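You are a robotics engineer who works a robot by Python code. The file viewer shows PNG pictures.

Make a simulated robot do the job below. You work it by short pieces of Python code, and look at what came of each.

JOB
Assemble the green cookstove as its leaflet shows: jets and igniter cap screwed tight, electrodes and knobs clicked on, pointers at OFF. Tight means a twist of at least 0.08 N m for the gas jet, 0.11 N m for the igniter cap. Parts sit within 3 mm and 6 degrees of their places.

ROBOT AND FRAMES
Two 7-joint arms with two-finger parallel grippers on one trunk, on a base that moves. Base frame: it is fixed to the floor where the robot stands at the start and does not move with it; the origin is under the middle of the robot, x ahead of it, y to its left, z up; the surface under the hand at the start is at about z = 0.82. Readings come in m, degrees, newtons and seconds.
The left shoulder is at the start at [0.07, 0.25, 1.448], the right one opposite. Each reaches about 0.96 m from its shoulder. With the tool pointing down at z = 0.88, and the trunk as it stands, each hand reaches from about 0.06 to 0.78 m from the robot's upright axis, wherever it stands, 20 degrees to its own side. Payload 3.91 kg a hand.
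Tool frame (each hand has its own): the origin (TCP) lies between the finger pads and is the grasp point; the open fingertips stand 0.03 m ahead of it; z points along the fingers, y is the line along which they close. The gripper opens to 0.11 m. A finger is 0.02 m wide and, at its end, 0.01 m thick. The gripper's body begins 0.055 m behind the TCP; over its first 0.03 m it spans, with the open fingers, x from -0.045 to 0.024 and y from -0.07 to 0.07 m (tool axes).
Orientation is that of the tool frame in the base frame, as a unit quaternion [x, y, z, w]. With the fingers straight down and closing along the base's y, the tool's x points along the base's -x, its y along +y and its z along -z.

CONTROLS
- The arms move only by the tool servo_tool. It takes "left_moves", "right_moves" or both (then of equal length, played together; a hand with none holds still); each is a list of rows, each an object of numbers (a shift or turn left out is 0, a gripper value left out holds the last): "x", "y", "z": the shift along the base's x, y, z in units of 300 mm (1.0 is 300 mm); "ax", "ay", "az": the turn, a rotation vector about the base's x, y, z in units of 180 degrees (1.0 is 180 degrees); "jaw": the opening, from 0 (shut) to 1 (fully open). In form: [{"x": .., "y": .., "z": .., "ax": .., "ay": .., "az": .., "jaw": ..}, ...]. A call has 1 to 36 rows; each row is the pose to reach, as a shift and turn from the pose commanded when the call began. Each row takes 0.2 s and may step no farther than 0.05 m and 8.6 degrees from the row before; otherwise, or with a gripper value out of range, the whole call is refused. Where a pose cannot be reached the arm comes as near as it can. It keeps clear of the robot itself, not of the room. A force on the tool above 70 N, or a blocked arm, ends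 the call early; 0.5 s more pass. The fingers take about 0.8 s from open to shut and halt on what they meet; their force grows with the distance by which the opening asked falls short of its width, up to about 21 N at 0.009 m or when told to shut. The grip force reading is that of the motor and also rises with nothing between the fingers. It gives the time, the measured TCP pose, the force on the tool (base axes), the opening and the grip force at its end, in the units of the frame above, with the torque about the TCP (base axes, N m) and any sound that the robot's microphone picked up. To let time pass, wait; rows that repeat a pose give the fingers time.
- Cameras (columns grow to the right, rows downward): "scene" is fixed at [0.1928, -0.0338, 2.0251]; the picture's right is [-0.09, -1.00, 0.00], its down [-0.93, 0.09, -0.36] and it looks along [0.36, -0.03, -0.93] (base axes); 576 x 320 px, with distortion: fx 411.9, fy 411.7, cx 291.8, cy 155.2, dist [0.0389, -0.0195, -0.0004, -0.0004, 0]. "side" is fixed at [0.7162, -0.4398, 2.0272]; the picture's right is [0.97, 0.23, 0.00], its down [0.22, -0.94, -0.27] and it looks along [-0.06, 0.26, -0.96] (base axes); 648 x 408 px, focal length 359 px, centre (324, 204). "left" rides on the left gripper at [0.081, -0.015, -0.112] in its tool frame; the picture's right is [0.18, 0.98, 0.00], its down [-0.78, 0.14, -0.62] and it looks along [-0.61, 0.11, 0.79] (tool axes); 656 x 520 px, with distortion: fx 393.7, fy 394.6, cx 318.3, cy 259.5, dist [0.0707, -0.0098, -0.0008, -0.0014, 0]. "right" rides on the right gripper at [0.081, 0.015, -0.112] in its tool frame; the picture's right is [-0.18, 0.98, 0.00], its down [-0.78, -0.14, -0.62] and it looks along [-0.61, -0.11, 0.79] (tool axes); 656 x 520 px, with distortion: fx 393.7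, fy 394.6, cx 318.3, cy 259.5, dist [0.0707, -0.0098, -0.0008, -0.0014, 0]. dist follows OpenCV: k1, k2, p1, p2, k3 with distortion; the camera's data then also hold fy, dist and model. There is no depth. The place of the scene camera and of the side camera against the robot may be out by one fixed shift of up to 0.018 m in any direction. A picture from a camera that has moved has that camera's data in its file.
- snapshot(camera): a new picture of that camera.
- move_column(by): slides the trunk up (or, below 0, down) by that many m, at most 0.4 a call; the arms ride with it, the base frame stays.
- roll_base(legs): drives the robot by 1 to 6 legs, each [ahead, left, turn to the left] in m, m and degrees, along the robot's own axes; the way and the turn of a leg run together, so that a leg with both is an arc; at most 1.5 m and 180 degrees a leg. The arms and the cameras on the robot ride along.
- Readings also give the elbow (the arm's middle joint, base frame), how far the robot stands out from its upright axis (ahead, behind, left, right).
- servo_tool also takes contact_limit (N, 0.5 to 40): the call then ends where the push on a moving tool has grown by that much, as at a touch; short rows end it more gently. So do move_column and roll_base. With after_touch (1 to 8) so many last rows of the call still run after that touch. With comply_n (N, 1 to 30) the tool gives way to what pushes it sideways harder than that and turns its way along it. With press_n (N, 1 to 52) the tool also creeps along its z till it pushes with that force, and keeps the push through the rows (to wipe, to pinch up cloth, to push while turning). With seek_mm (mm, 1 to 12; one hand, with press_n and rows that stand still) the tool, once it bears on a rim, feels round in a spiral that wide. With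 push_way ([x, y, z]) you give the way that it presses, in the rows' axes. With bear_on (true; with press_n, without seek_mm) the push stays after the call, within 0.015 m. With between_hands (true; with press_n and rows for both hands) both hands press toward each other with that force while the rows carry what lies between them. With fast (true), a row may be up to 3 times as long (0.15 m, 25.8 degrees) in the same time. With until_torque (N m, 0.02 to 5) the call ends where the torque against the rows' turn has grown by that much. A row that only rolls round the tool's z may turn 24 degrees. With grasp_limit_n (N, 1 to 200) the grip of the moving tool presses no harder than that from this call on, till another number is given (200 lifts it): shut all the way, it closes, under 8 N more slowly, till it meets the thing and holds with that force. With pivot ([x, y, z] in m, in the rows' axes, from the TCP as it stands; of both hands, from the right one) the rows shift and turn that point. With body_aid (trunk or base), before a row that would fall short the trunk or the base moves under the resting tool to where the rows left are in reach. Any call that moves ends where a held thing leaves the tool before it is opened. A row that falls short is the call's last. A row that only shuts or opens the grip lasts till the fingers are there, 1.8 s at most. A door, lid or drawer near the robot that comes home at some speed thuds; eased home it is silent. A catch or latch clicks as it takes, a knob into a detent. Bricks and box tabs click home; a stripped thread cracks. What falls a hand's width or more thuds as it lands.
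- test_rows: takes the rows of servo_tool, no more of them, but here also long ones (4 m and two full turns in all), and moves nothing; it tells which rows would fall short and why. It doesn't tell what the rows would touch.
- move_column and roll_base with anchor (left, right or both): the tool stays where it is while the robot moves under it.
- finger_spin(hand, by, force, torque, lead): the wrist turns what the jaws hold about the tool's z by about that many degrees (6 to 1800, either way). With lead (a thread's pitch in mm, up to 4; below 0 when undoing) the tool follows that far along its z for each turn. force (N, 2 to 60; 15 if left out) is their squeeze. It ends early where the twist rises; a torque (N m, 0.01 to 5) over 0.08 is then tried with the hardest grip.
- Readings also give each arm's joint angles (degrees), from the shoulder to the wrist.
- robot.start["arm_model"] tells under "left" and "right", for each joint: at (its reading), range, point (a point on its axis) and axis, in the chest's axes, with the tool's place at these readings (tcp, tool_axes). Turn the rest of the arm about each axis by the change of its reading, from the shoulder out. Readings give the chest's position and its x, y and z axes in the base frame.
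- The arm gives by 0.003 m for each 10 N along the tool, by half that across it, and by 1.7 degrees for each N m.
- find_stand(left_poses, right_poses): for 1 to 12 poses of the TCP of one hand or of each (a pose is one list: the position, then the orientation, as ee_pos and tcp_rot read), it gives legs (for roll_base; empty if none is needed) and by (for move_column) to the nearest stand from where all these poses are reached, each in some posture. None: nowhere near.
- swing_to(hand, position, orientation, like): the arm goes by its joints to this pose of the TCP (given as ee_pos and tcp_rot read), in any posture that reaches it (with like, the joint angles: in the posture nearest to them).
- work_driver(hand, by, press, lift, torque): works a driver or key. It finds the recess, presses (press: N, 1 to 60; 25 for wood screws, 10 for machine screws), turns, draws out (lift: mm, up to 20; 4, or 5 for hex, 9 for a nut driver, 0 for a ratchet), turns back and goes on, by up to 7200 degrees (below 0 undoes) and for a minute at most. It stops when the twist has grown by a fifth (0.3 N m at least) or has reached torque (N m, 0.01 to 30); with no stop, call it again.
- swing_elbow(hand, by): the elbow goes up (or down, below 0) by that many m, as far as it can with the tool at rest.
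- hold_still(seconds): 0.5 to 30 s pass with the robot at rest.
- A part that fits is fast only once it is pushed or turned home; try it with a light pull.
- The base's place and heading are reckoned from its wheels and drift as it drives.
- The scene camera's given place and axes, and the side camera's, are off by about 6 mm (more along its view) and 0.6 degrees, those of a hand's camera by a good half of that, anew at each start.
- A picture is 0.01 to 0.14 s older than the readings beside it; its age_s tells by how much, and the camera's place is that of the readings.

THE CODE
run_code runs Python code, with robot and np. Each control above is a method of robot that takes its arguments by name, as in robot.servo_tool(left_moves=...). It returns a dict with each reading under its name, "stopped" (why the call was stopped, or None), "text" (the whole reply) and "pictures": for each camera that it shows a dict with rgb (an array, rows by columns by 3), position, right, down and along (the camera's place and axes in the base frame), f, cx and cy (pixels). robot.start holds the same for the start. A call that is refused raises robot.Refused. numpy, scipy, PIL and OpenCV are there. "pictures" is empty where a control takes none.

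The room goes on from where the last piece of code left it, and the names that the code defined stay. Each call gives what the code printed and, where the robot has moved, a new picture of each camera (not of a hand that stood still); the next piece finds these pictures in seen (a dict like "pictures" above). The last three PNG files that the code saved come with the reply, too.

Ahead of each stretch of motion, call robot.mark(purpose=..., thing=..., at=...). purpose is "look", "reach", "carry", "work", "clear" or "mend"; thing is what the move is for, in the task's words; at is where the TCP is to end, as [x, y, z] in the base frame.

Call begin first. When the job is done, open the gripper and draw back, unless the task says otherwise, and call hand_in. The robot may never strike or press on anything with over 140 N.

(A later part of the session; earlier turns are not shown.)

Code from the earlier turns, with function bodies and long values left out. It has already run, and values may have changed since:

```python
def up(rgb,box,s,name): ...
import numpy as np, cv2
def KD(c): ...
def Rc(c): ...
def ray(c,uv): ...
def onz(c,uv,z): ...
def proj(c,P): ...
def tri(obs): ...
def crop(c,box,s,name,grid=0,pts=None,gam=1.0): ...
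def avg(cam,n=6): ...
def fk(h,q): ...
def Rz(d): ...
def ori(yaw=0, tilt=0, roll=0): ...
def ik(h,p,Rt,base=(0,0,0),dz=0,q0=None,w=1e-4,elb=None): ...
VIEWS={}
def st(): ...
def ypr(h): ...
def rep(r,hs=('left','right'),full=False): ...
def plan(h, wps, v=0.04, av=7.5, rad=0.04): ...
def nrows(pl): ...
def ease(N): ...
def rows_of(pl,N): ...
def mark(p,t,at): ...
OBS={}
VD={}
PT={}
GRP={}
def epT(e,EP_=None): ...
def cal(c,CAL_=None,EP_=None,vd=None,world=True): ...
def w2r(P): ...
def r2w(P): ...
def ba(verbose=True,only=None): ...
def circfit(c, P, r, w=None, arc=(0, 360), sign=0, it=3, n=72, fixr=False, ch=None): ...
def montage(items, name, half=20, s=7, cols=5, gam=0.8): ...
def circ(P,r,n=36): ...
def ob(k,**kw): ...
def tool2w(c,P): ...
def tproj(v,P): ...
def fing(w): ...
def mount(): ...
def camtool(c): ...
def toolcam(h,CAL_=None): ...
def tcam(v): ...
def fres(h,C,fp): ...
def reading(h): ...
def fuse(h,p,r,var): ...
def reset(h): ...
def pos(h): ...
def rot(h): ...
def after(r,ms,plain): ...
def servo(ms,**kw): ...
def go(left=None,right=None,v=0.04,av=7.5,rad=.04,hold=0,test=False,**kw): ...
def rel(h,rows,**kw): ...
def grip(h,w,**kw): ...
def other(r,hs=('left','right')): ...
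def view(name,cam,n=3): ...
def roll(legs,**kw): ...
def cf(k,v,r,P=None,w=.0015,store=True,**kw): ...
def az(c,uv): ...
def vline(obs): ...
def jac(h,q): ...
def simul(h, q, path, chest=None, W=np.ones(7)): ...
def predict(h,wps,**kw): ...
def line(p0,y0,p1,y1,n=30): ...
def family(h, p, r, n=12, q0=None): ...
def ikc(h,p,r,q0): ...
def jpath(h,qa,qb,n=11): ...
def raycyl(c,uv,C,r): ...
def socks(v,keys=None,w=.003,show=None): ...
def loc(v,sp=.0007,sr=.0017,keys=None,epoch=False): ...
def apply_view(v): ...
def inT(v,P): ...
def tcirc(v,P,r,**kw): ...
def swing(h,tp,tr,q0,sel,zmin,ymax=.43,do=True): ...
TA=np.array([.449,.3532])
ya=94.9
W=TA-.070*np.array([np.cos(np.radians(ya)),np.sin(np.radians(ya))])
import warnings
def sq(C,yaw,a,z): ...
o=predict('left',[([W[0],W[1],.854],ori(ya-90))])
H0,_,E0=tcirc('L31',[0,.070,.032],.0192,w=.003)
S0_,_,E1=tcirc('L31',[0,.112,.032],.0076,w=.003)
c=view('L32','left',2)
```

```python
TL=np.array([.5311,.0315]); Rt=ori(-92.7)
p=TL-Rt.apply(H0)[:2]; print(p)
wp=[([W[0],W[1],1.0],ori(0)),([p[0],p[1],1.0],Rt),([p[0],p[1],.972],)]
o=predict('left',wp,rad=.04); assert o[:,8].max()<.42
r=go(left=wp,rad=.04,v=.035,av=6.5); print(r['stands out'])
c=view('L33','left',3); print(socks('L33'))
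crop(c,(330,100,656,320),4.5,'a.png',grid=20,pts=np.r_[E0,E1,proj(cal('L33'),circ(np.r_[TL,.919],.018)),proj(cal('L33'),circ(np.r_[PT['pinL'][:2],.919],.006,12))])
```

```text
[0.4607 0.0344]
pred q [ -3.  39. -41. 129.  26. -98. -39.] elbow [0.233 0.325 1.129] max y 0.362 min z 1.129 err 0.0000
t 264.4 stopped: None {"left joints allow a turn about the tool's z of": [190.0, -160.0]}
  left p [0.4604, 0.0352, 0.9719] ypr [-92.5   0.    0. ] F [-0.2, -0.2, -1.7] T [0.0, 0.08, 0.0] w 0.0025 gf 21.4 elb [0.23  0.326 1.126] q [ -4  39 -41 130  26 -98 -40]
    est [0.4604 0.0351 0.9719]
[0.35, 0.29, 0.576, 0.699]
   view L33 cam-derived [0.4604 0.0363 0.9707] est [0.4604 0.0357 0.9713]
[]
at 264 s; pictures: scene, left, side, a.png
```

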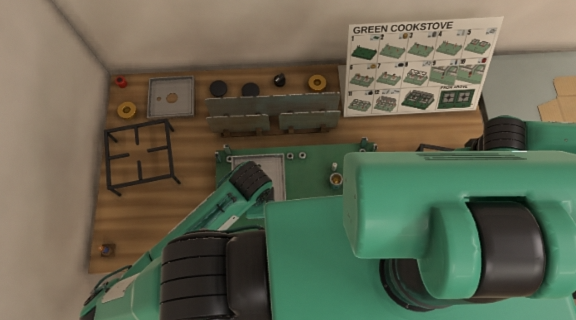

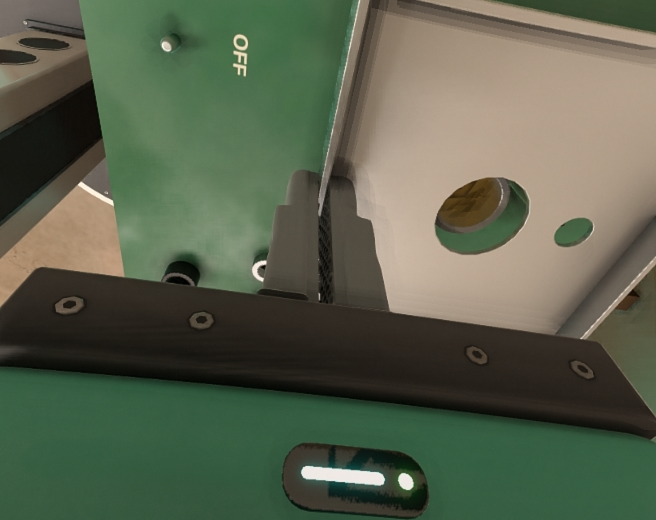

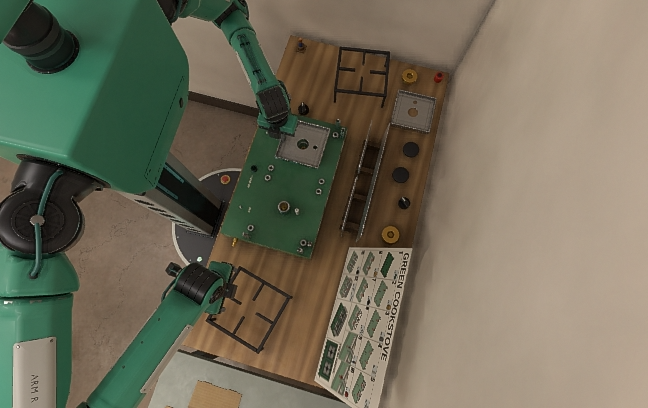

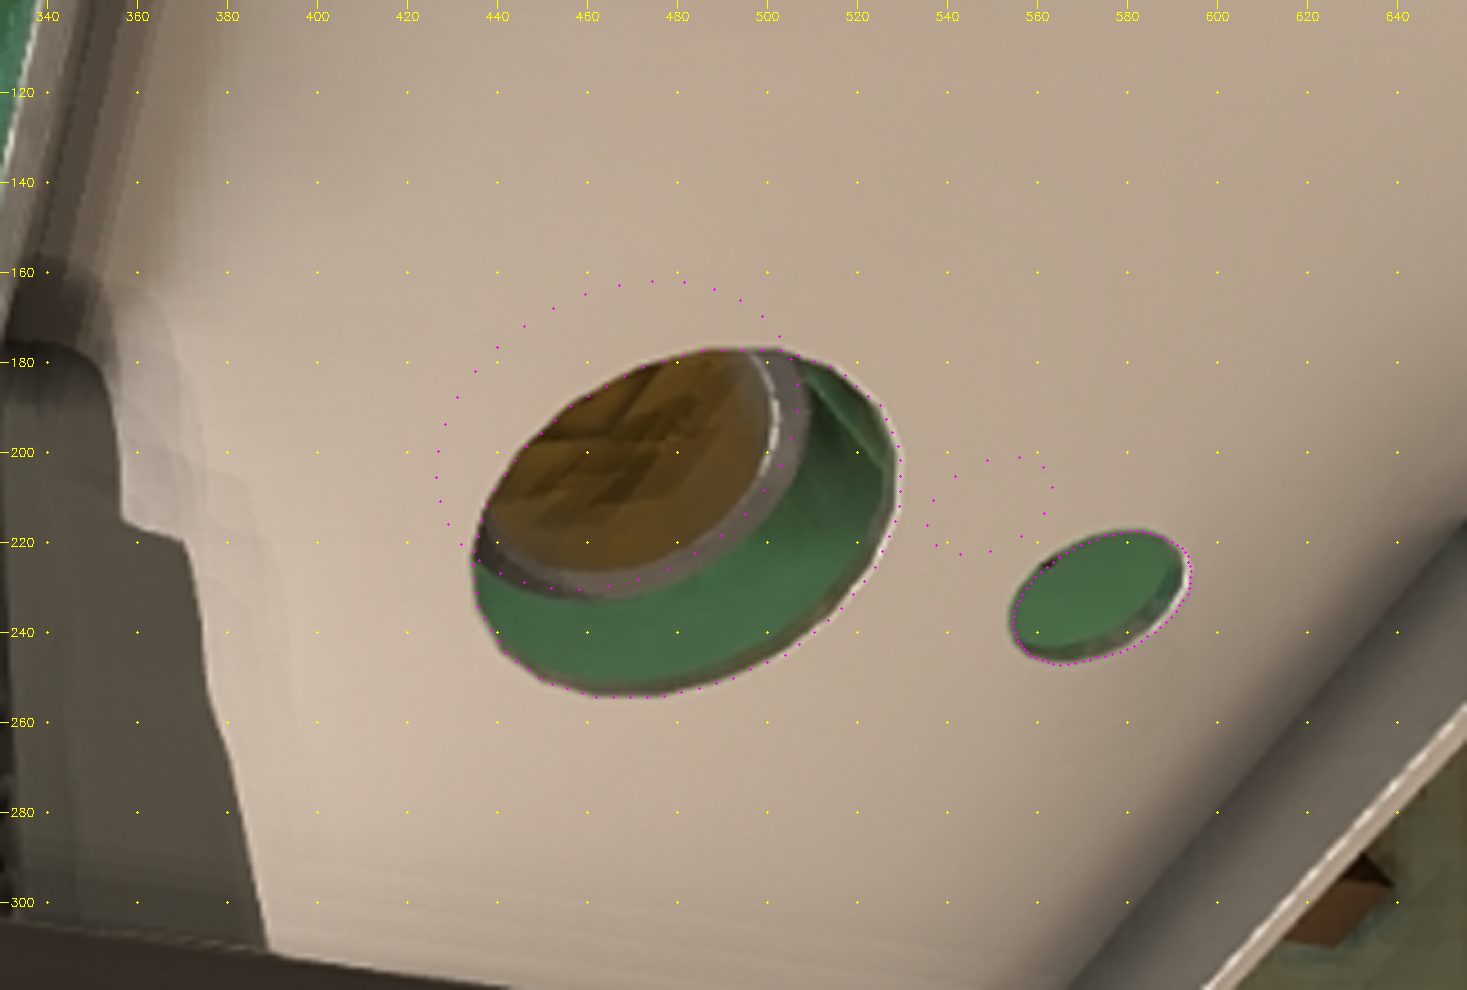

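```python
ob('stemL',L33=(166.3,45.8))
it=[('stem','L33',OBS['stemL']['L33'])]
ba(False,only=['stemL','pinL','pinR','knobAw','battTop','trayA','trayAs','seatL','seatR']); print(VD['L33'])
apply_view('L33')
for z in(.919,.920):
    cf('tubeL','L33',.0181,P=np.r_[TL,z],arc=(-115,15),w=.0018,store=False,fixr=True,ch=[1,-1,0],sign=-1)
    cf('tubeL','L33',.0141,P=np.r_[TL,z],arc=(-115,15),w=.0018,store=False,fixr=True,ch=[0,0,1],sign=1)
montage(it,'a.png',half=50,s=3)
print('hole now',pos('left')+rot('left').apply(H0),pos('left')+rot('left').apply(S0_))
```

```text
seatL [0.5309 0.0313 0.887 ] [0.3 0.3 0.8] {}
seatR [ 0.5222 -0.1806  0.887 ] [0.6 0.3 0.9] {}
pinL [0.5727 0.0296 0.8871] [0.2 0.2 0.7] {}
pinR [ 0.5641 -0.1825  0.887 ] [0.3 0.3 0.7] {}
knobAw [0.4758 0.224  0.848 ] [0.3 0.4 0.8] {}
stemL [0.3901 0.0685 0.8913] [0.3 0.3 0.7] {}
battTop [0.4039 0.4756 0.8737] [0.4 0.7 0.8] {}
trayA [0.449  0.3532 0.8229] [0.9 1.  2.1] {}
trayAs [0.4447 0.3941 0.8246] [0.9 1.2 2.1] {}
[-0.0004 -0.0004  0.0002 -0.0001  0.0003  0.0002]
tubeL L33 [0.5327 0.0297 0.919 ] r 0.01810 e 0.00007 [468.7818 201.1316]
tubeL L33 [0.5326 0.0295 0.919 ] r 0.01410 e 0.00006 [468.5542 201.5539]
tubeL L33 [0.5321 0.0303 0.92  ] r 0.01810 e 0.00008 [468.6989 200.9046]
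tubeL L33 [0.5321 0.0301 0.92  ] r 0.01410 e 0.00005 [468.4878 201.3958]
hole now [0.5304 0.0328 0.9396] [0.5723 0.0312 0.9396]
at 264 s; pictures: a.png
```

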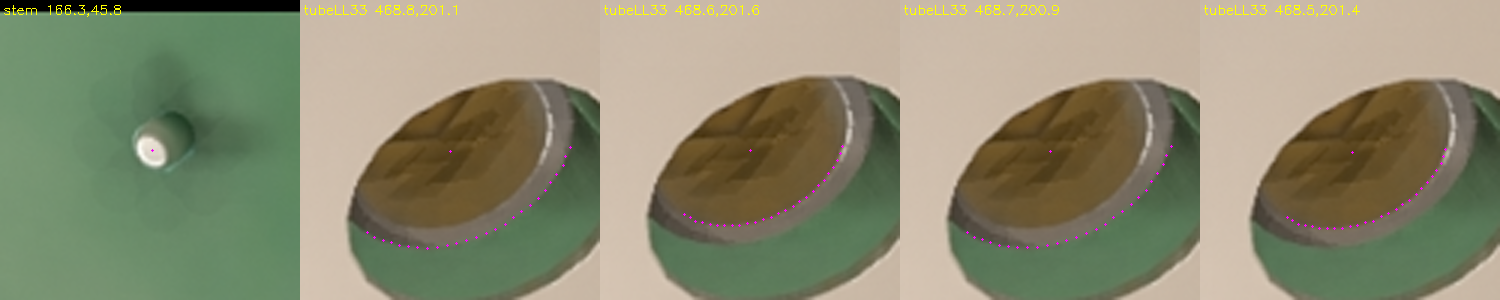

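```python
it=[]
cf('tubeL','L33',.0181,P=np.r_[TL,.921],arc=(-115,15),w=.0018,fixr=True,ch=[1,-1,0],sign=-1)
for v in('L23','L24'): cf('tubeL',v,.0181,P=np.r_[TL,.921],w=.002,sign=-1); print(socks(v))
for v in('L27','L28','L29'): cf('tubeR',v,.0181,P=[.5222,-.1805,.921],w=.002,sign=-1); print(socks(v))
cf('elR','L29',.006,P=[.5641,-.1825,.92],w=.002,sign=-1,store=False)
GRP['tube2']=['tubeL','tubeR']
ba(False,only=['tubeL','tubeR','pinL','pinR']); print(VD['L33']); apply_view('L33')
print('hole now',pos('left')+rot('left').apply(H0),pos('left')+rot('left').apply(S0_))
```

```text
tubeL L33 [0.5315 0.0309 0.921 ] r 0.01810 e 0.00007 [468.5555 200.7431]
tubeL L23 [0.531  0.0316 0.921 ] r 0.01801 e 0.00004 [342.8533  79.1374]
['sBM1', 'sBM2', 'sBL']
tubeL L24 [0.5316 0.0308 0.921 ] r 0.01808 e 0.00004 [343.6441 107.8547]
['sBM1', 'sBM2', 'sBL']
tubeR L27 [ 0.5215 -0.1804  0.921 ] r 0.01802 e 0.00004 [345.1421  74.8761]
['sBR', 'sBM1', 'sBM2']
tubeR L28 [ 0.5218 -0.1796  0.921 ] r 0.01812 e 0.00004 [344.3708 102.5042]
['sBR', 'sBM1', 'sBM2']
tubeR L29 [ 0.5211 -0.1807  0.921 ] r 0.01788 e 0.00004 [319.1147  51.483 ]
['sBR', 'sBM1', 'sBM2']
elR L29 [ 0.5631 -0.1825  0.92  ] r 0.00588 e 0.00008 [303.9086 140.3106]
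pinL [0.5727 0.0295 0.8872] [0.2 0.2 0.7] {}
pinR [ 0.564  -0.1825  0.8871] [0.3 0.3 0.7] {}
tubeL [0.5308 0.0314 0.922 ] [0.4 0.3 1.1] {}
tubeR [ 0.5214 -0.1805  0.922 ] [0.4 0.3 1.2] {}
[-0.0004 -0.0004  0.0001 -0.0002  0.0003  0.0002]
hole now [0.5304 0.0327 0.9395] [0.5723 0.0312 0.9395]
at 264 s; pictures: none, as the robot has not moved
```

```python
d=np.array([.0005,-.0015])
rows=[(d[0],d[1],-.003),(d[0],d[1],-.007)]+[(d[0],d[1],-.011-.005*i) for i in range(11)]
r=rel('left',rows,contact_limit=3)
c=view('L34','left',2); crop(c,(330,100,656,320),4,'a.png',grid=20,pts=np.r_[E0,E1])
```

```text
t 266.1 stopped: stopped in row 6 (left hand): the force on the tool changed by as much as was asked; the commanded pose now lies on the row's line, as far along as the tool got {"left joints allow a turn about the tool's z of": [190.0, -160.0]}
  left p [0.4618, 0.0322, 0.957] ypr [-93.    0.2  -0.2] F [0.6, -1.1, -1.7] T [0.05, 0.11, -0.02] w 0.0025 gf 21.0 elb [0.23  0.323 1.123] q [ -4  39 -42 128  25 -96 -40]
    est [0.4618 0.0322 0.957 ]
   view L34 cam-derived [0.4618 0.032  0.9566] est [0.4618 0.0321 0.9568]
at 266 s; pictures: scene, left, side, a.png
```

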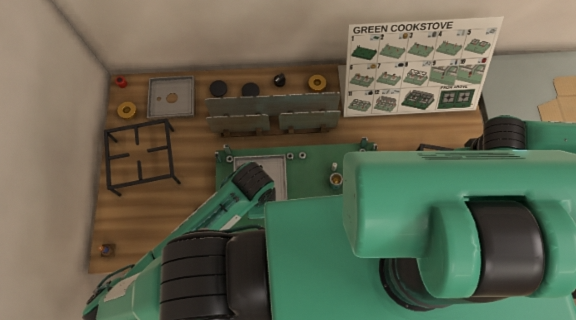

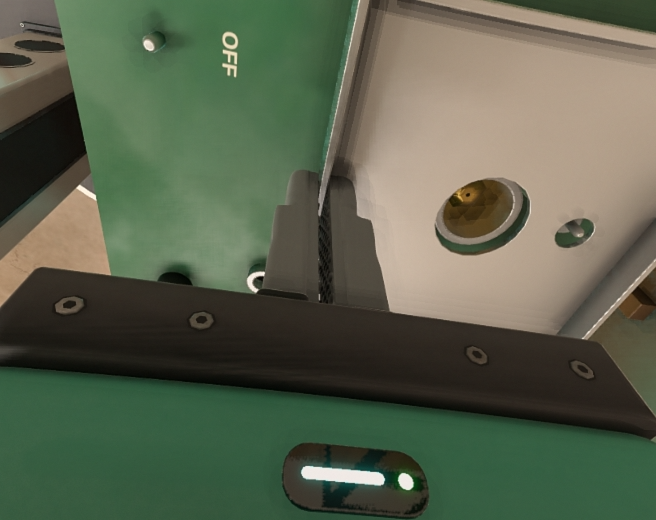

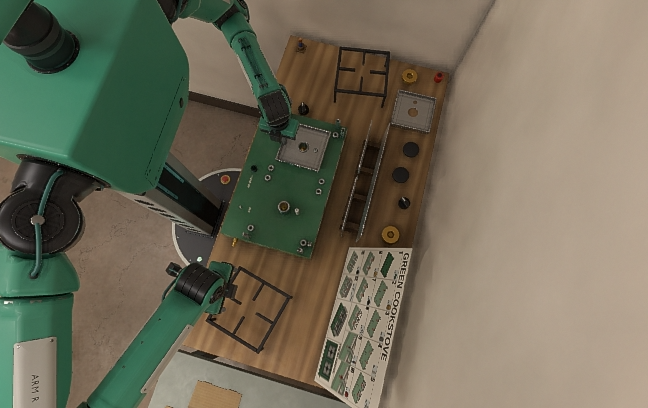

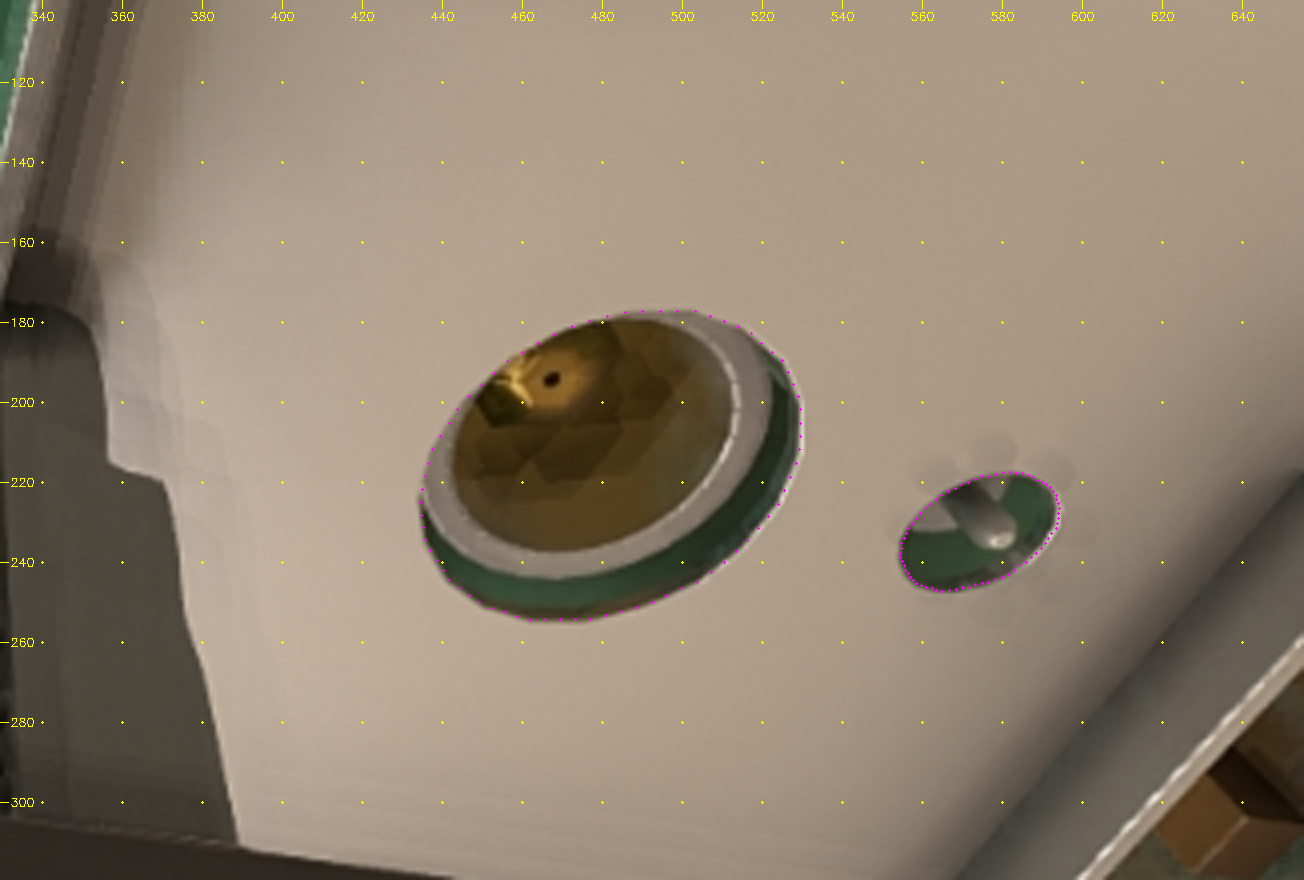

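```python
for z in(.034,.035,.036):
    T1,_,Et=tcirc('L34',[.001,.069,z],.014,w=.002,ch=[0,0,1],sign=1,arc=(60,270))
print(H0,S0_)
for z in(.035,.036): P_,_,Ee=tcirc('L34',[.002,.111,z],.006,w=.002,ch=[1,-1,0],sign=-1,arc=(190,240),fixr=True)
print([onz(tcam('L34'),(579,234),z) for z in(.025,.026,.027)])
# wire tip height above the electrode's top, from the grip pictures
print([onz(tcam('L22'),(314.5,236.3),z) for z in(.001,.002,.003)], 'electrode axis',[.0004,-.0015])
```

```text
in tool [0.003  0.0681 0.034 ] r 0.01413 e 0.00005
in tool [0.0025 0.0687 0.035 ] r 0.01423 e 0.00004
in tool [0.002  0.0692 0.036 ] r 0.01433 e 0.00004
[0.0004 0.0705 0.032 ] [0.0006 0.1124 0.032 ]
in tool [0.0041 0.1096 0.035 ] r 0.00600 e 0.00006
in tool [0.0034 0.1083 0.036 ] r 0.00600 e 0.00026
[array([0.0041, 0.1083, 0.025 ]), array([0.0035, 0.1092, 0.026 ]), array([0.003 , 0.1101, 0.027 ])]
[array([-0.0002, -0.0014,  0.001 ]), array([-0.0008, -0.0013,  0.002 ]), array([-0.0015, -0.0011,  0.003 ])] electrode axis [0.0004, -0.0015]
at 266 s; pictures: none, as the robot has not moved
```

```python
d=np.array([-.0016,.0021])
rel('left',[(d[0],d[1],.0005,.3),(d[0],d[1],.0005,.3)])
c=view('L35','left',2)
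T1,_,Et=tcirc('L35',[.001,.070,pos('left')[2]-.9218],.014,w=.002,ch=[0,0,1],sign=1,arc=(60,270)); print(T1-H0)
if np.linalg.norm((T1-H0)[:2])<.0009:
    r=rel('left',[(0,0,-.003),(0,0,-.006)]+[(0,0,-.011-.005*i) for i in range(8)],contact_limit=3)
    c=view('L35b','left',2)
crop(c,(330,100,656,320),4,'a.png',grid=20,pts=np.r_[E0,E1])
```

```text
t 266.5 stopped: None {"left joints allow a turn about the tool's z of": [190.0, -160.0]}
  left p [0.4598, 0.0349, 0.9578] ypr [-92.6   0.2  -0.2] F [-0.3, -0.6, -1.6] T [-0.02, 0.11, -0.03] w 0.0025 gf 20.8 elb [0.226 0.325 1.126] q [ -4  39 -42 128  25 -96 -40]
    est [0.4601 0.0344 0.9575]
   view L35 cam-derived [0.46   0.0351 0.9578] est [0.4601 0.0346 0.9576]
in tool [-0.      0.0716  0.0358] r 0.01422 e 0.00005
[-0.0005  0.0012  0.0038]
at 267 s; pictures: scene, side, a.png
```

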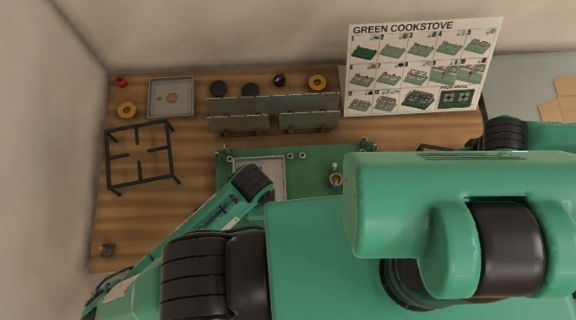

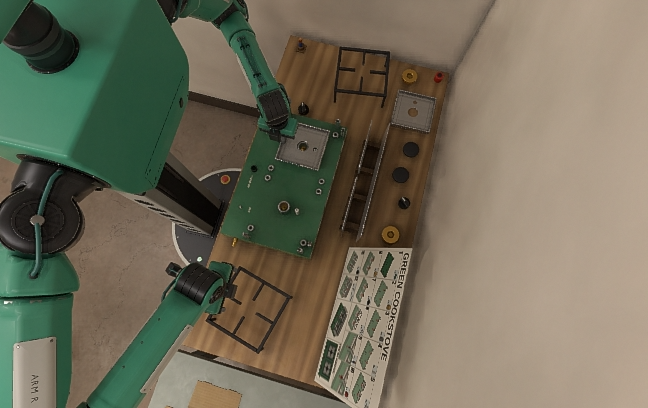

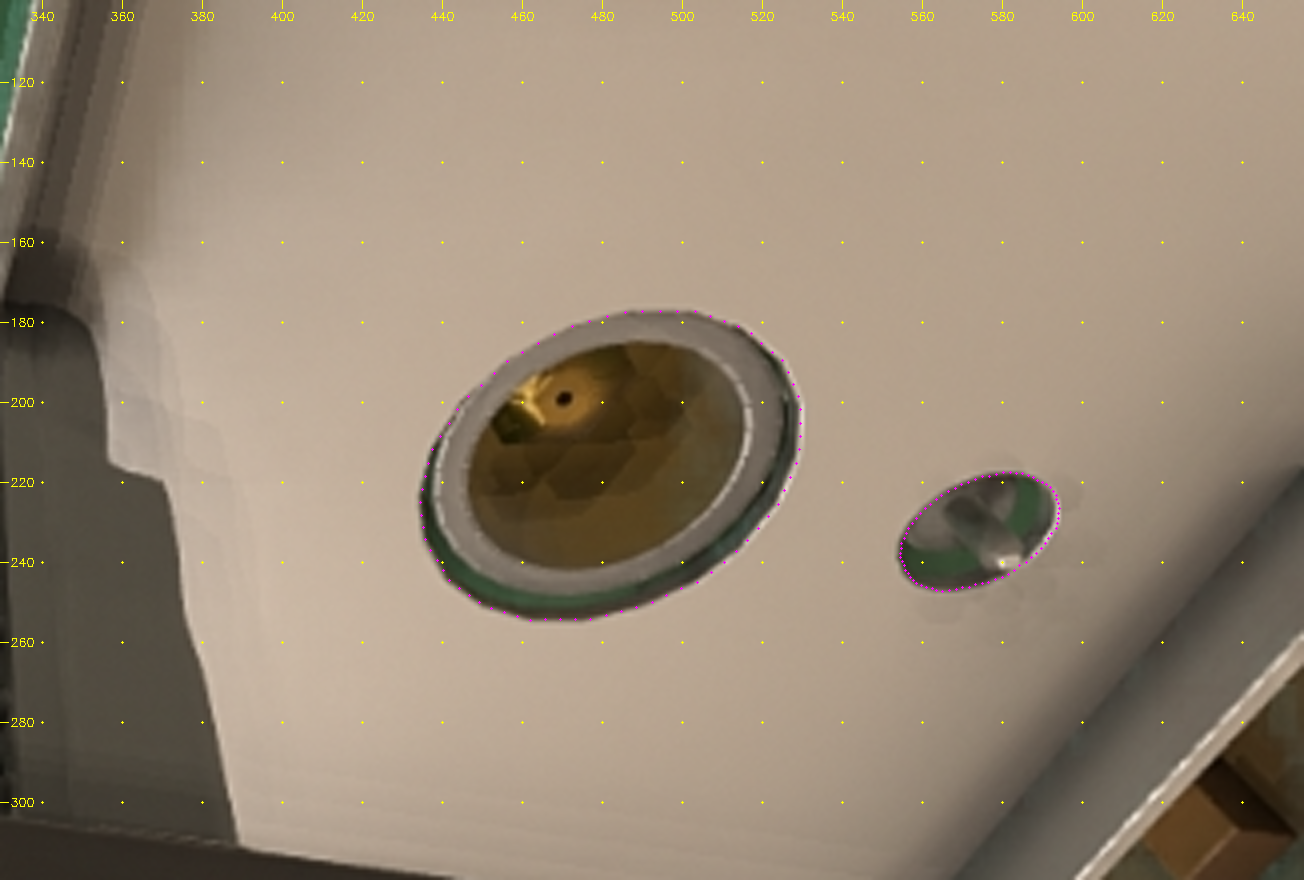

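```python
r=rel('left',[(.0003,0,-.002),(.0003,0,-.005),(.0003,0,-.008)]+[(.0003,0,-.013-.005*i) for i in range(8)],contact_limit=4)
c=view('L36','left',2)
crop(c,(330,100,656,320),4,'a.png',grid=20,pts=np.r_[E0,E1])
```

```text
t 269.4 stopped: stopped in row 11 (left hand): the force on the tool changed by as much as was asked; the commanded pose now lies on the row's line, as far along as the tool got {"left joints allow a turn about the tool's z of": [190.0, -160.0]}
  left p [0.4602, 0.0333, 0.9133] ypr [-92.4   0.2   0.2] F [0.6, 0.5, -0.3] T [0.05, 0.0, 0.0] w 0.0025 gf 20.7 elb [0.221 0.317 1.126] q [ -5  38 -43 122  22 -90 -41]
    est [0.4602 0.0333 0.9133]
   view L36 cam-derived [0.4609 0.0323 0.9139] est [0.4606 0.0328 0.9136]
at 269 s; pictures: scene, left, side, a.png
```

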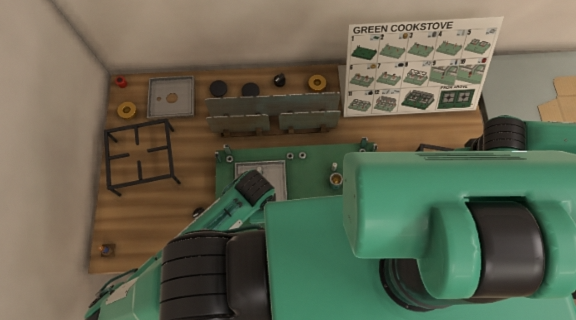

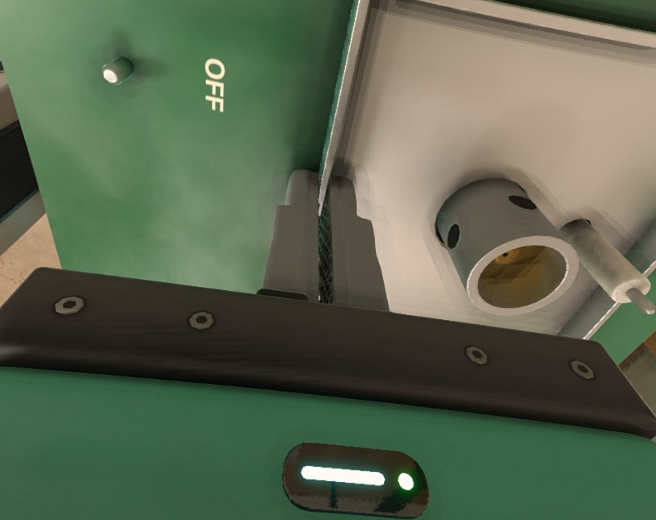

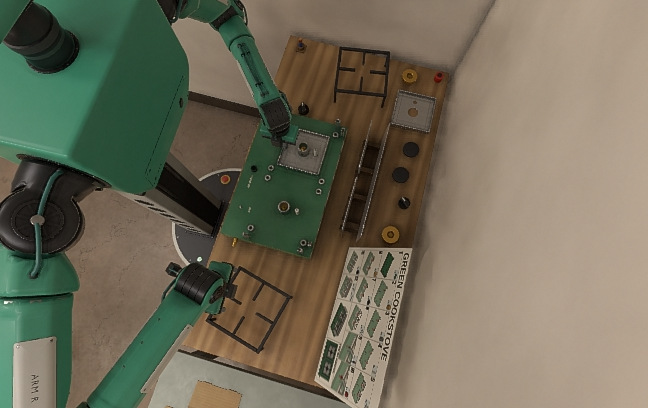

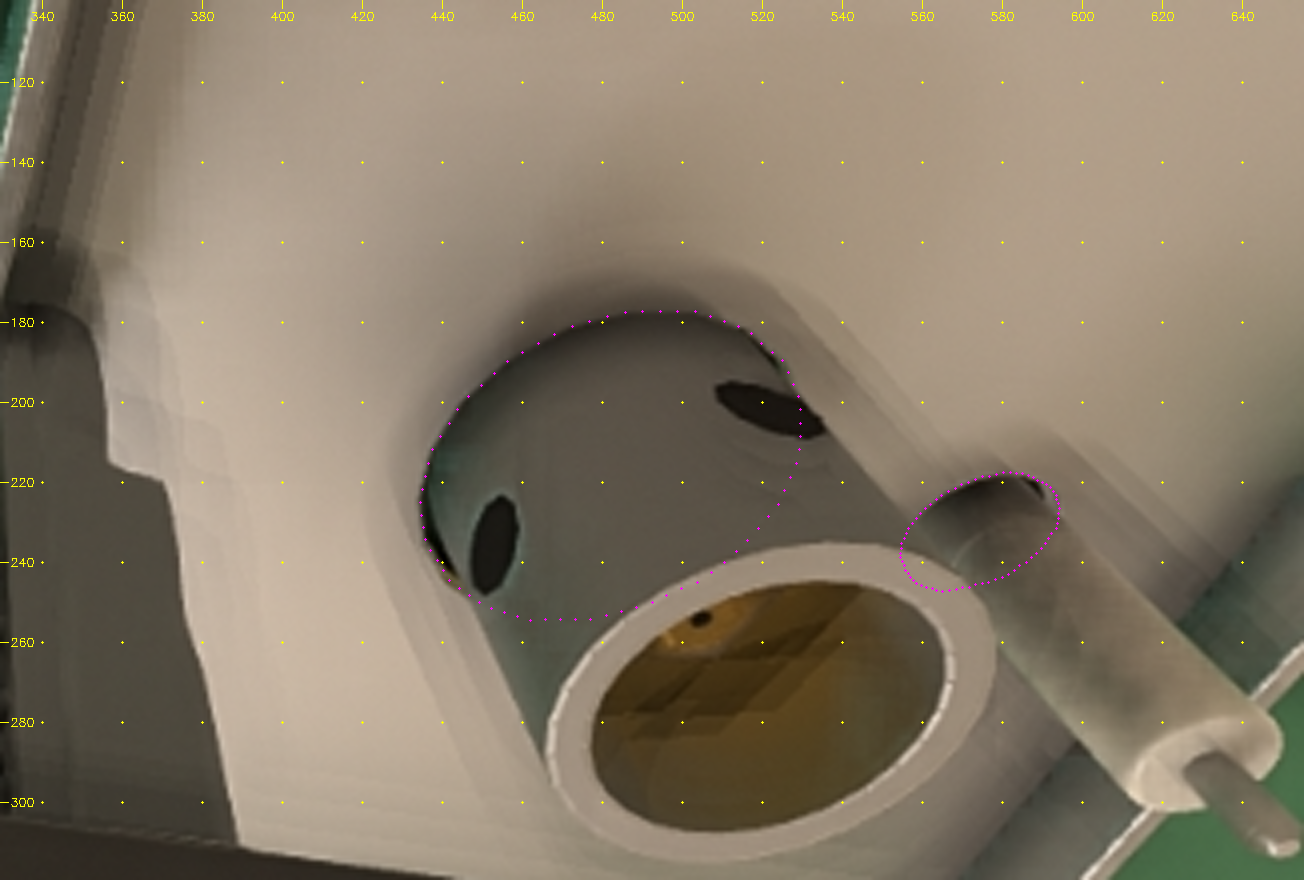

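```python
it=[]
Hb,_=cf('trayB','L1',.0192,P=np.r_[PT['trayB'][:2],.8218],w=.003); Sb,_=cf('trayBs','L1',.0076,P=np.r_[PT['trayBs'][:2],.8218],w=.003)
cf('trayBs','L25',.0076,P=Sb,w=.003)
K=onz(cal('L1'),[(360.7,101.5),(493,131.5),(438,241),(328.5,220.5)],.8346); print(K,K.mean(0))
yb=np.degrees(np.arctan2(*((K[1]-K[0]+K[2]-K[3])[[1,0]]))); print(yb,np.degrees(np.arctan2(*(Sb-Hb)[[1,0]])))
print(onz(cal('L25'),[(412.5,122),(610.5,230.5)],.8346))
TB=(Hb[:2]+K.mean(0)[:2])/2; W=TB-.0702*np.array([np.sin(np.radians(yb)),-np.cos(np.radians(yb))]); print(W)
mark('clear','drip tray',[.4606,.033,1.0])
grip('left',.018)
wp=[([.4606,.033,1.005],),([W[0]-.01,W[1]-.005,1.02],ori(yb-180)),([W[0],W[1],.97],),([W[0],W[1],.90],)]
o=predict('left',wp,rad=.04); assert o[:,8].max()<.42
mark('reach','drip tray',[W[0],W[1],.855])
go(left=wp,rad=.04)
c=view('L37','left',3)
crop(c,(150,0,656,320),3,'a.png',grid=20,pts=np.r_[proj(cal('L37'),sq(TB,yb,.0715,.8346)),proj(cal('L37'),circ(np.r_[TB,.822],.0192))])
```

```text
trayB L1 [0.8759 0.3015 0.8218] r 0.01916 e 0.00010 [401.4798 174.9782]
trayBs L1 [0.877  0.3435 0.8218] r 0.00745 e 0.00011 [435.2361 181.7937]
trayBs L25 [0.877  0.3439 0.8218] r 0.00759 e 0.00005 [481.0727 279.7445]
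[[0.8019 0.2312 0.8346]
 [0.8061 0.3754 0.8346]
 [0.9493 0.3727 0.8346]
 [0.9453 0.2284 0.8346]] [0.8757 0.3019 0.8346]
88.35594090831931 88.5308363019418
[[0.8016 0.2312 0.8346]
 [0.8063 0.3755 0.8346]]
[0.8056 0.3037]
t 269.9 stopped: None {"left joints allow a turn about the tool's z of": [190.0, -160.0]}
  left p [0.4592, 0.0343, 0.9135] ypr [-92.4   0.2   0.1] F [0.6, 0.4, 0.4] T [-0.01, 0.0, -0.02] w 0.0184 gf 0.1 elb [0.221 0.317 1.126] q [ -5  38 -43 122  22 -90 -41]
    {'left_mean force': [0.05, -0.11, -0.16]}
    est [0.4601 0.0333 0.9136]
pred q [ 35.  34. -32.  52.  45. -78. -91.] elbow [0.447 0.294 1.182] max y 0.361 min z 1.124 err 0.0000
t 274.0 stopped: None {"left joints allow a turn about the tool's z of": [80.0, -300.0]}
  left p [0.8064, 0.3045, 0.9001] ypr [-91.5  -0.3  -0.1] F [-0.3, -1.1, 0.4] T [0.01, -0.03, -0.01] w 0.0184 gf 0.1 elb [0.447 0.3   1.184] q [ 35  34 -33  54  46 -78 -90]
    est [0.8063 0.3044 0.9001]
   view L37 cam-derived [0.8063 0.303  0.8989] est [0.8063 0.3038 0.8995]
at 274 s; pictures: scene, left, side, a.png
```

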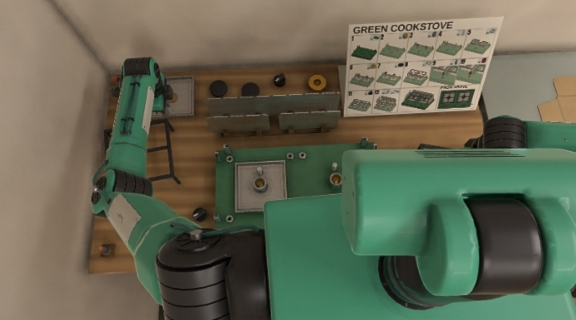

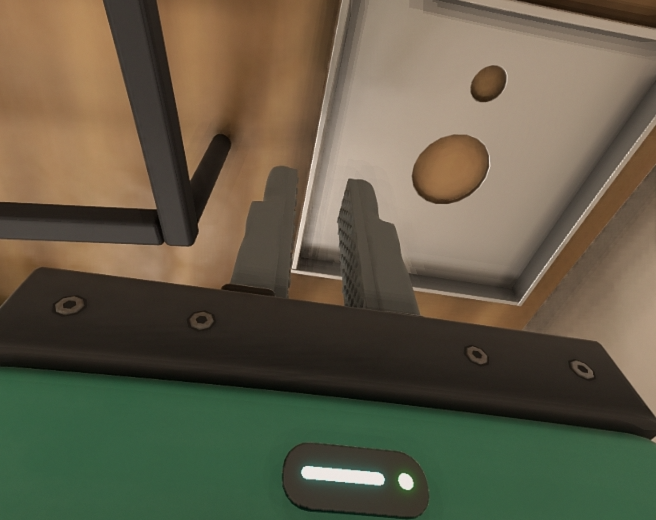

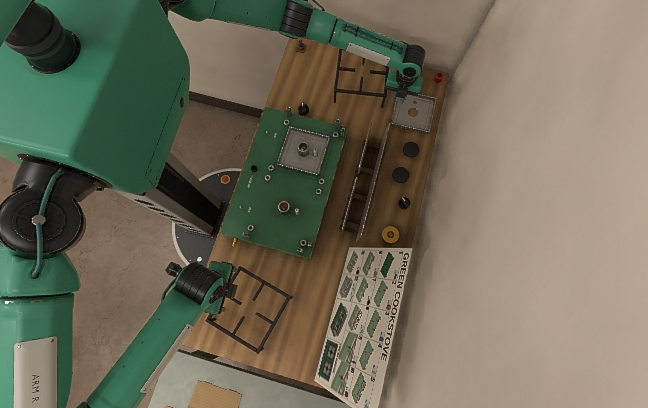

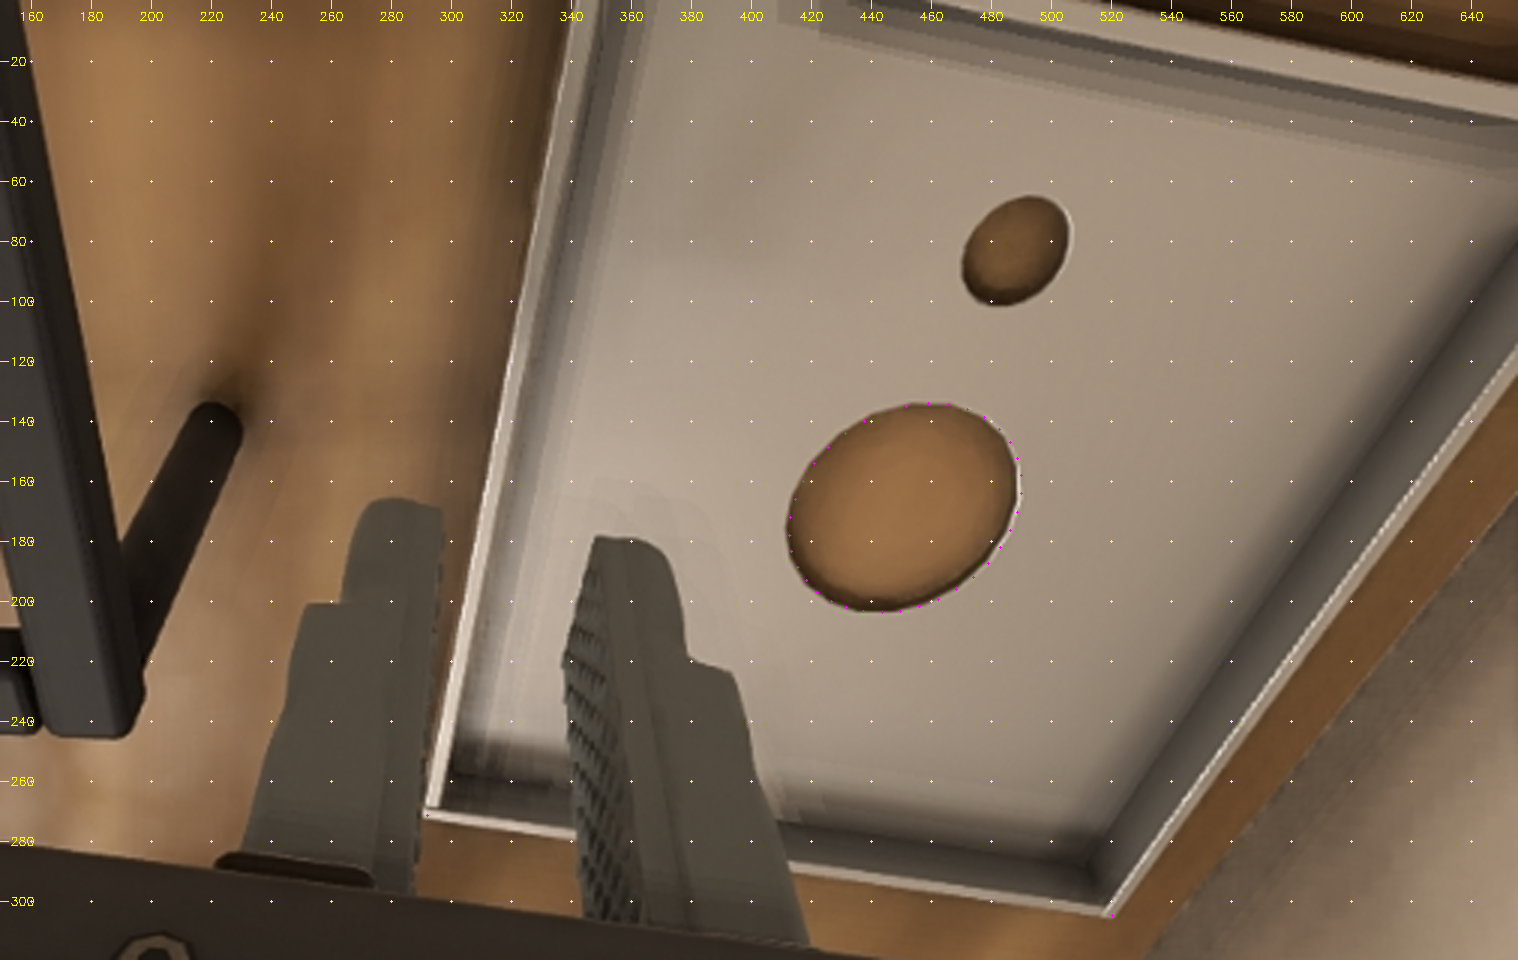

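```python
go(left=[([W[0]-.0003,W[1],.868],ori(yb-180))],v=.02)
r=go(left=[([W[0]-.0003,W[1],.8545],)],v=.005,contact_limit=5)
assert r['stopped'] is None
grip('left',0)
c=view('L38','left',2)
zt=pos('left')[2]-.8218
H0,_,E0=tcirc('L38',[0,.070,zt],.0192,w=.003); S0_,_,E1=tcirc('L38',[.042,.070,zt],.0076,w=.003)
crop(c,(330,50,656,320),4,'a.png',grid=20,pts=np.r_[E0,E1])
```

```text
t 274.8 stopped: None {"left joints allow a turn about the tool's z of": [80.0, -290.0]}
  left p [0.8058, 0.3039, 0.8707] ypr [-91.8   0.1  -0. ] F [-0.7, -0.1, -0.5] T [0.0, 0.0, 0.01] w 0.0184 gf 0.1 elb [0.452 0.286 1.176] q [ 36  32 -34  48  45 -74 -92]
    est [0.8055 0.3038 0.869 ]
t 276.5 stopped: None {"left joints allow a turn about the tool's z of": [80.0, -290.0]}
  left p [0.8037, 0.306, 0.8543] ypr [-91.8   0.2  -0. ] F [0.8, 0.3, 0.0] T [-0.02, 0.0, -0.02] w 0.0184 gf 0.0 elb [0.457 0.277 1.171] q [ 36  31 -34  45  45 -72 -94]
    est [0.8048 0.3044 0.8544]
t 277.0 stopped: None {"left joints allow a turn about the tool's z of": [80.0, -290.0]}
  left p [0.8039, 0.3061, 0.8544] ypr [-91.8   0.2  -0.1] F [-0.1, 1.1, -0.1] T [0.03, 0.0, 0.03] w 0.0025 gf 20.8 elb [0.454 0.278 1.174] q [ 36  31 -34  45  45 -72 -94]
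    {'left_mean force': [-0.02, 0.08, 0.1]}
    est [0.8046 0.3048 0.8544]
   view L38 cam-derived [0.8057 0.3028 0.8549] est [0.8048 0.3044 0.8545]
in tool [-0.0015  0.071   0.0327] r 0.01935 e 0.00009
in tool [0.0409 0.0707 0.0327] r 0.00760 e 0.00004
at 277 s; pictures: scene, left, side, a.png
```

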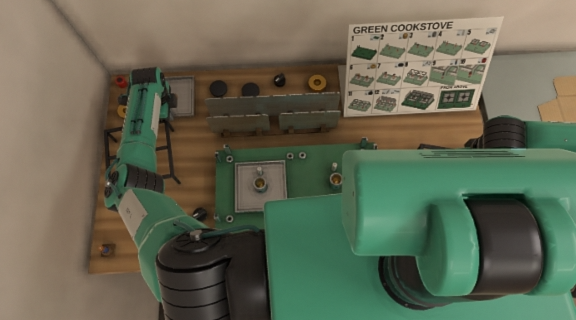

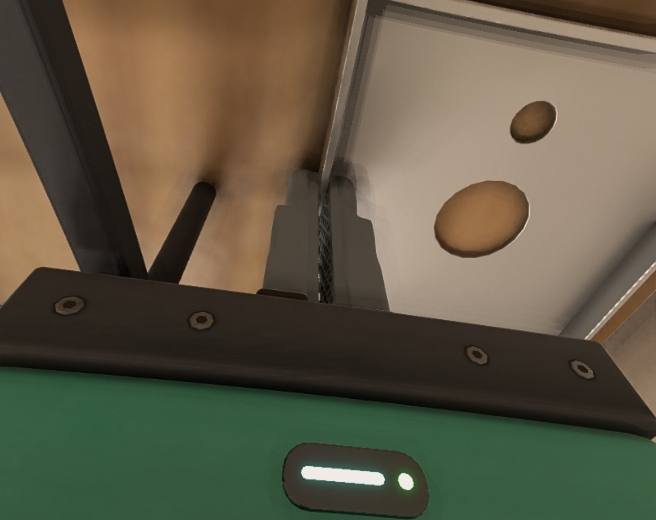

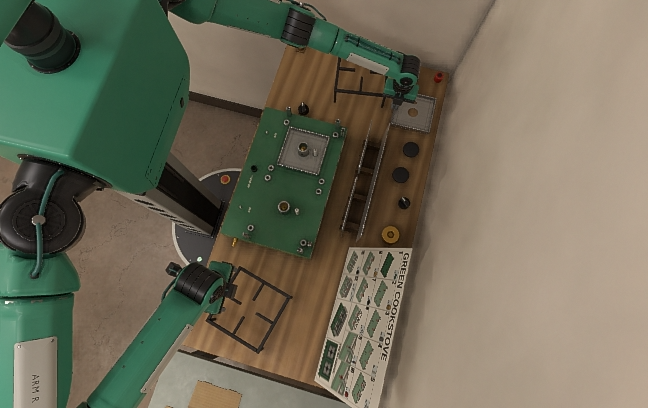

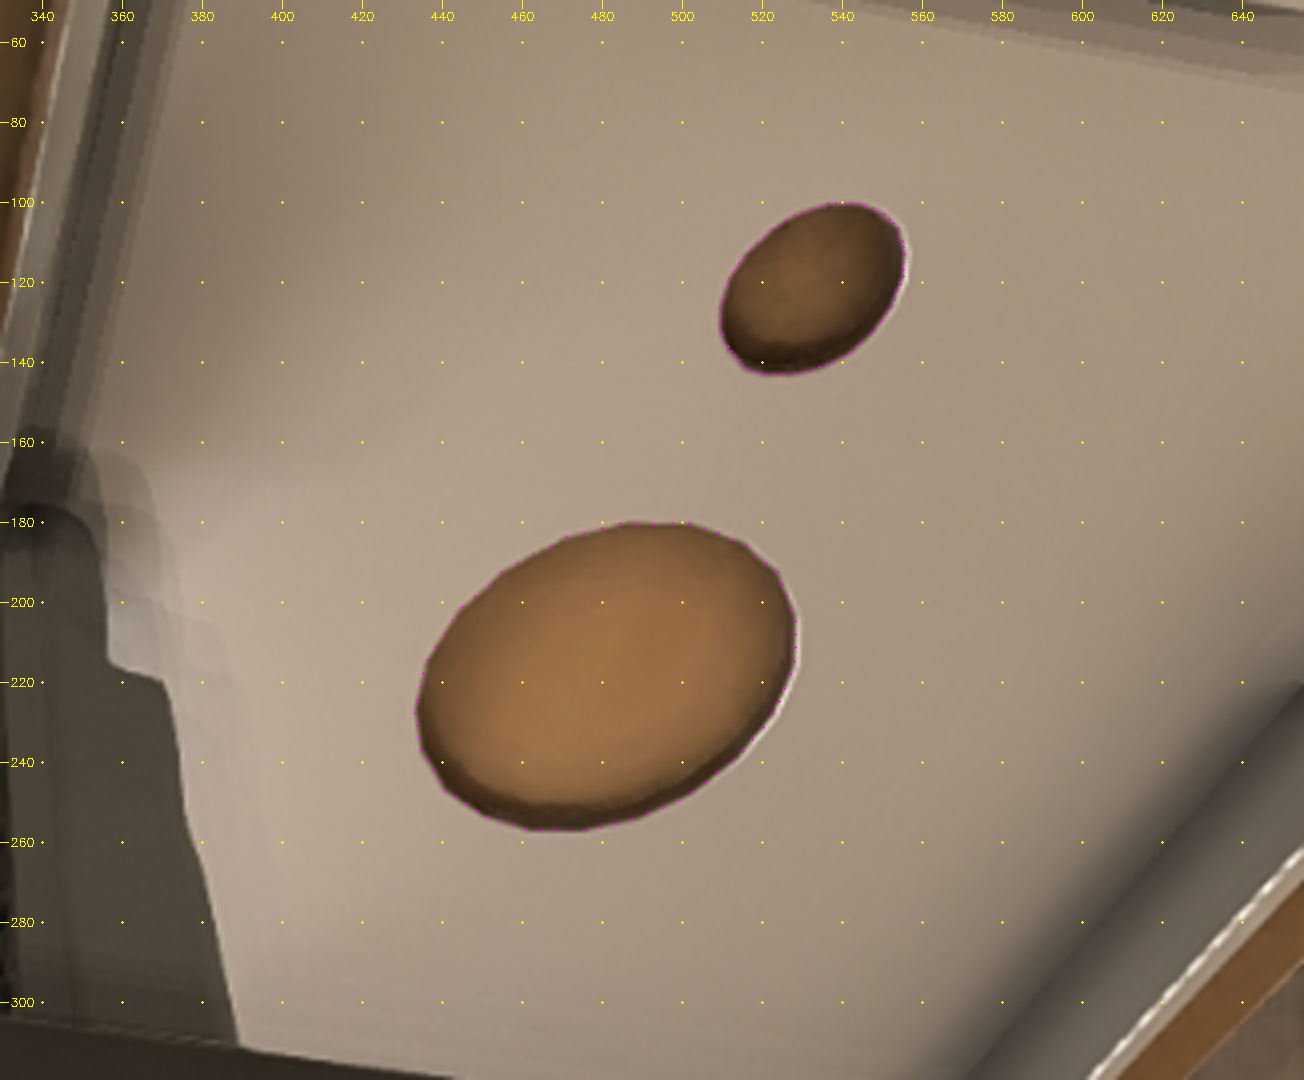

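```python
H0=np.array([-.0013,.0707,.0323]); S0_=np.array([.0409,.0705,.0323])
TR=np.array([.5217,-.1805]); Rt=ori(-183)
p=TR-Rt.apply(H0)[:2]; print(p)
mark('carry','drip tray',[p[0],p[1],.914])
wp=[([W[0],W[1],1.03],ori(-94)),([.66,.12,1.03],ori(-135)),([p[0],p[1],1.02],Rt),([p[0],p[1],.975],),([p[0],p[1],.962],)]
o=predict('left',wp,rad=.04); assert o[:,8].max()<.42
r=go(left=wp,rad=.04,v=.038,av=7); print(r['stands out'])
c=view('L39','left',3); print(socks('L39'))
crop(c,(330,50,656,320),4,'a.png',grid=20,pts=np.r_[E0,E1,proj(cal('L39'),circ(np.r_[TR,.9218],.0141)),proj(cal('L39'),circ(np.r_[PT['pinR'][:2],.92],.006,12))])
```

```text
[ 0.5267 -0.11  ]
pred q [  26.   26.  -69.  114.   34.  -98. -110.] elbow [0.405 0.238 1.117] max y 0.357 min z 1.117 err 0.0000
t 282.4 stopped: None {"left joints allow a turn about the tool's z of": [110.0, -180.0]}
  left p [0.5268, -0.1082, 0.9635] ypr [177.   -0.4   0. ] F [0.3, -0.4, -1.8] T [0.09, -0.01, 0.0] w 0.0025 gf 21.5 elb [0.401 0.239 1.119] q [  26   26  -69  114   34  -98 -111]
    est [ 0.5268 -0.1083  0.9634]
[0.468, 0.29, 0.482, 0.7]
   view L39 cam-derived [ 0.5272 -0.1115  0.9619] est [ 0.527  -0.1098  0.9627]
['sFM2']
at 282 s; pictures: scene, left, side, a.png
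```

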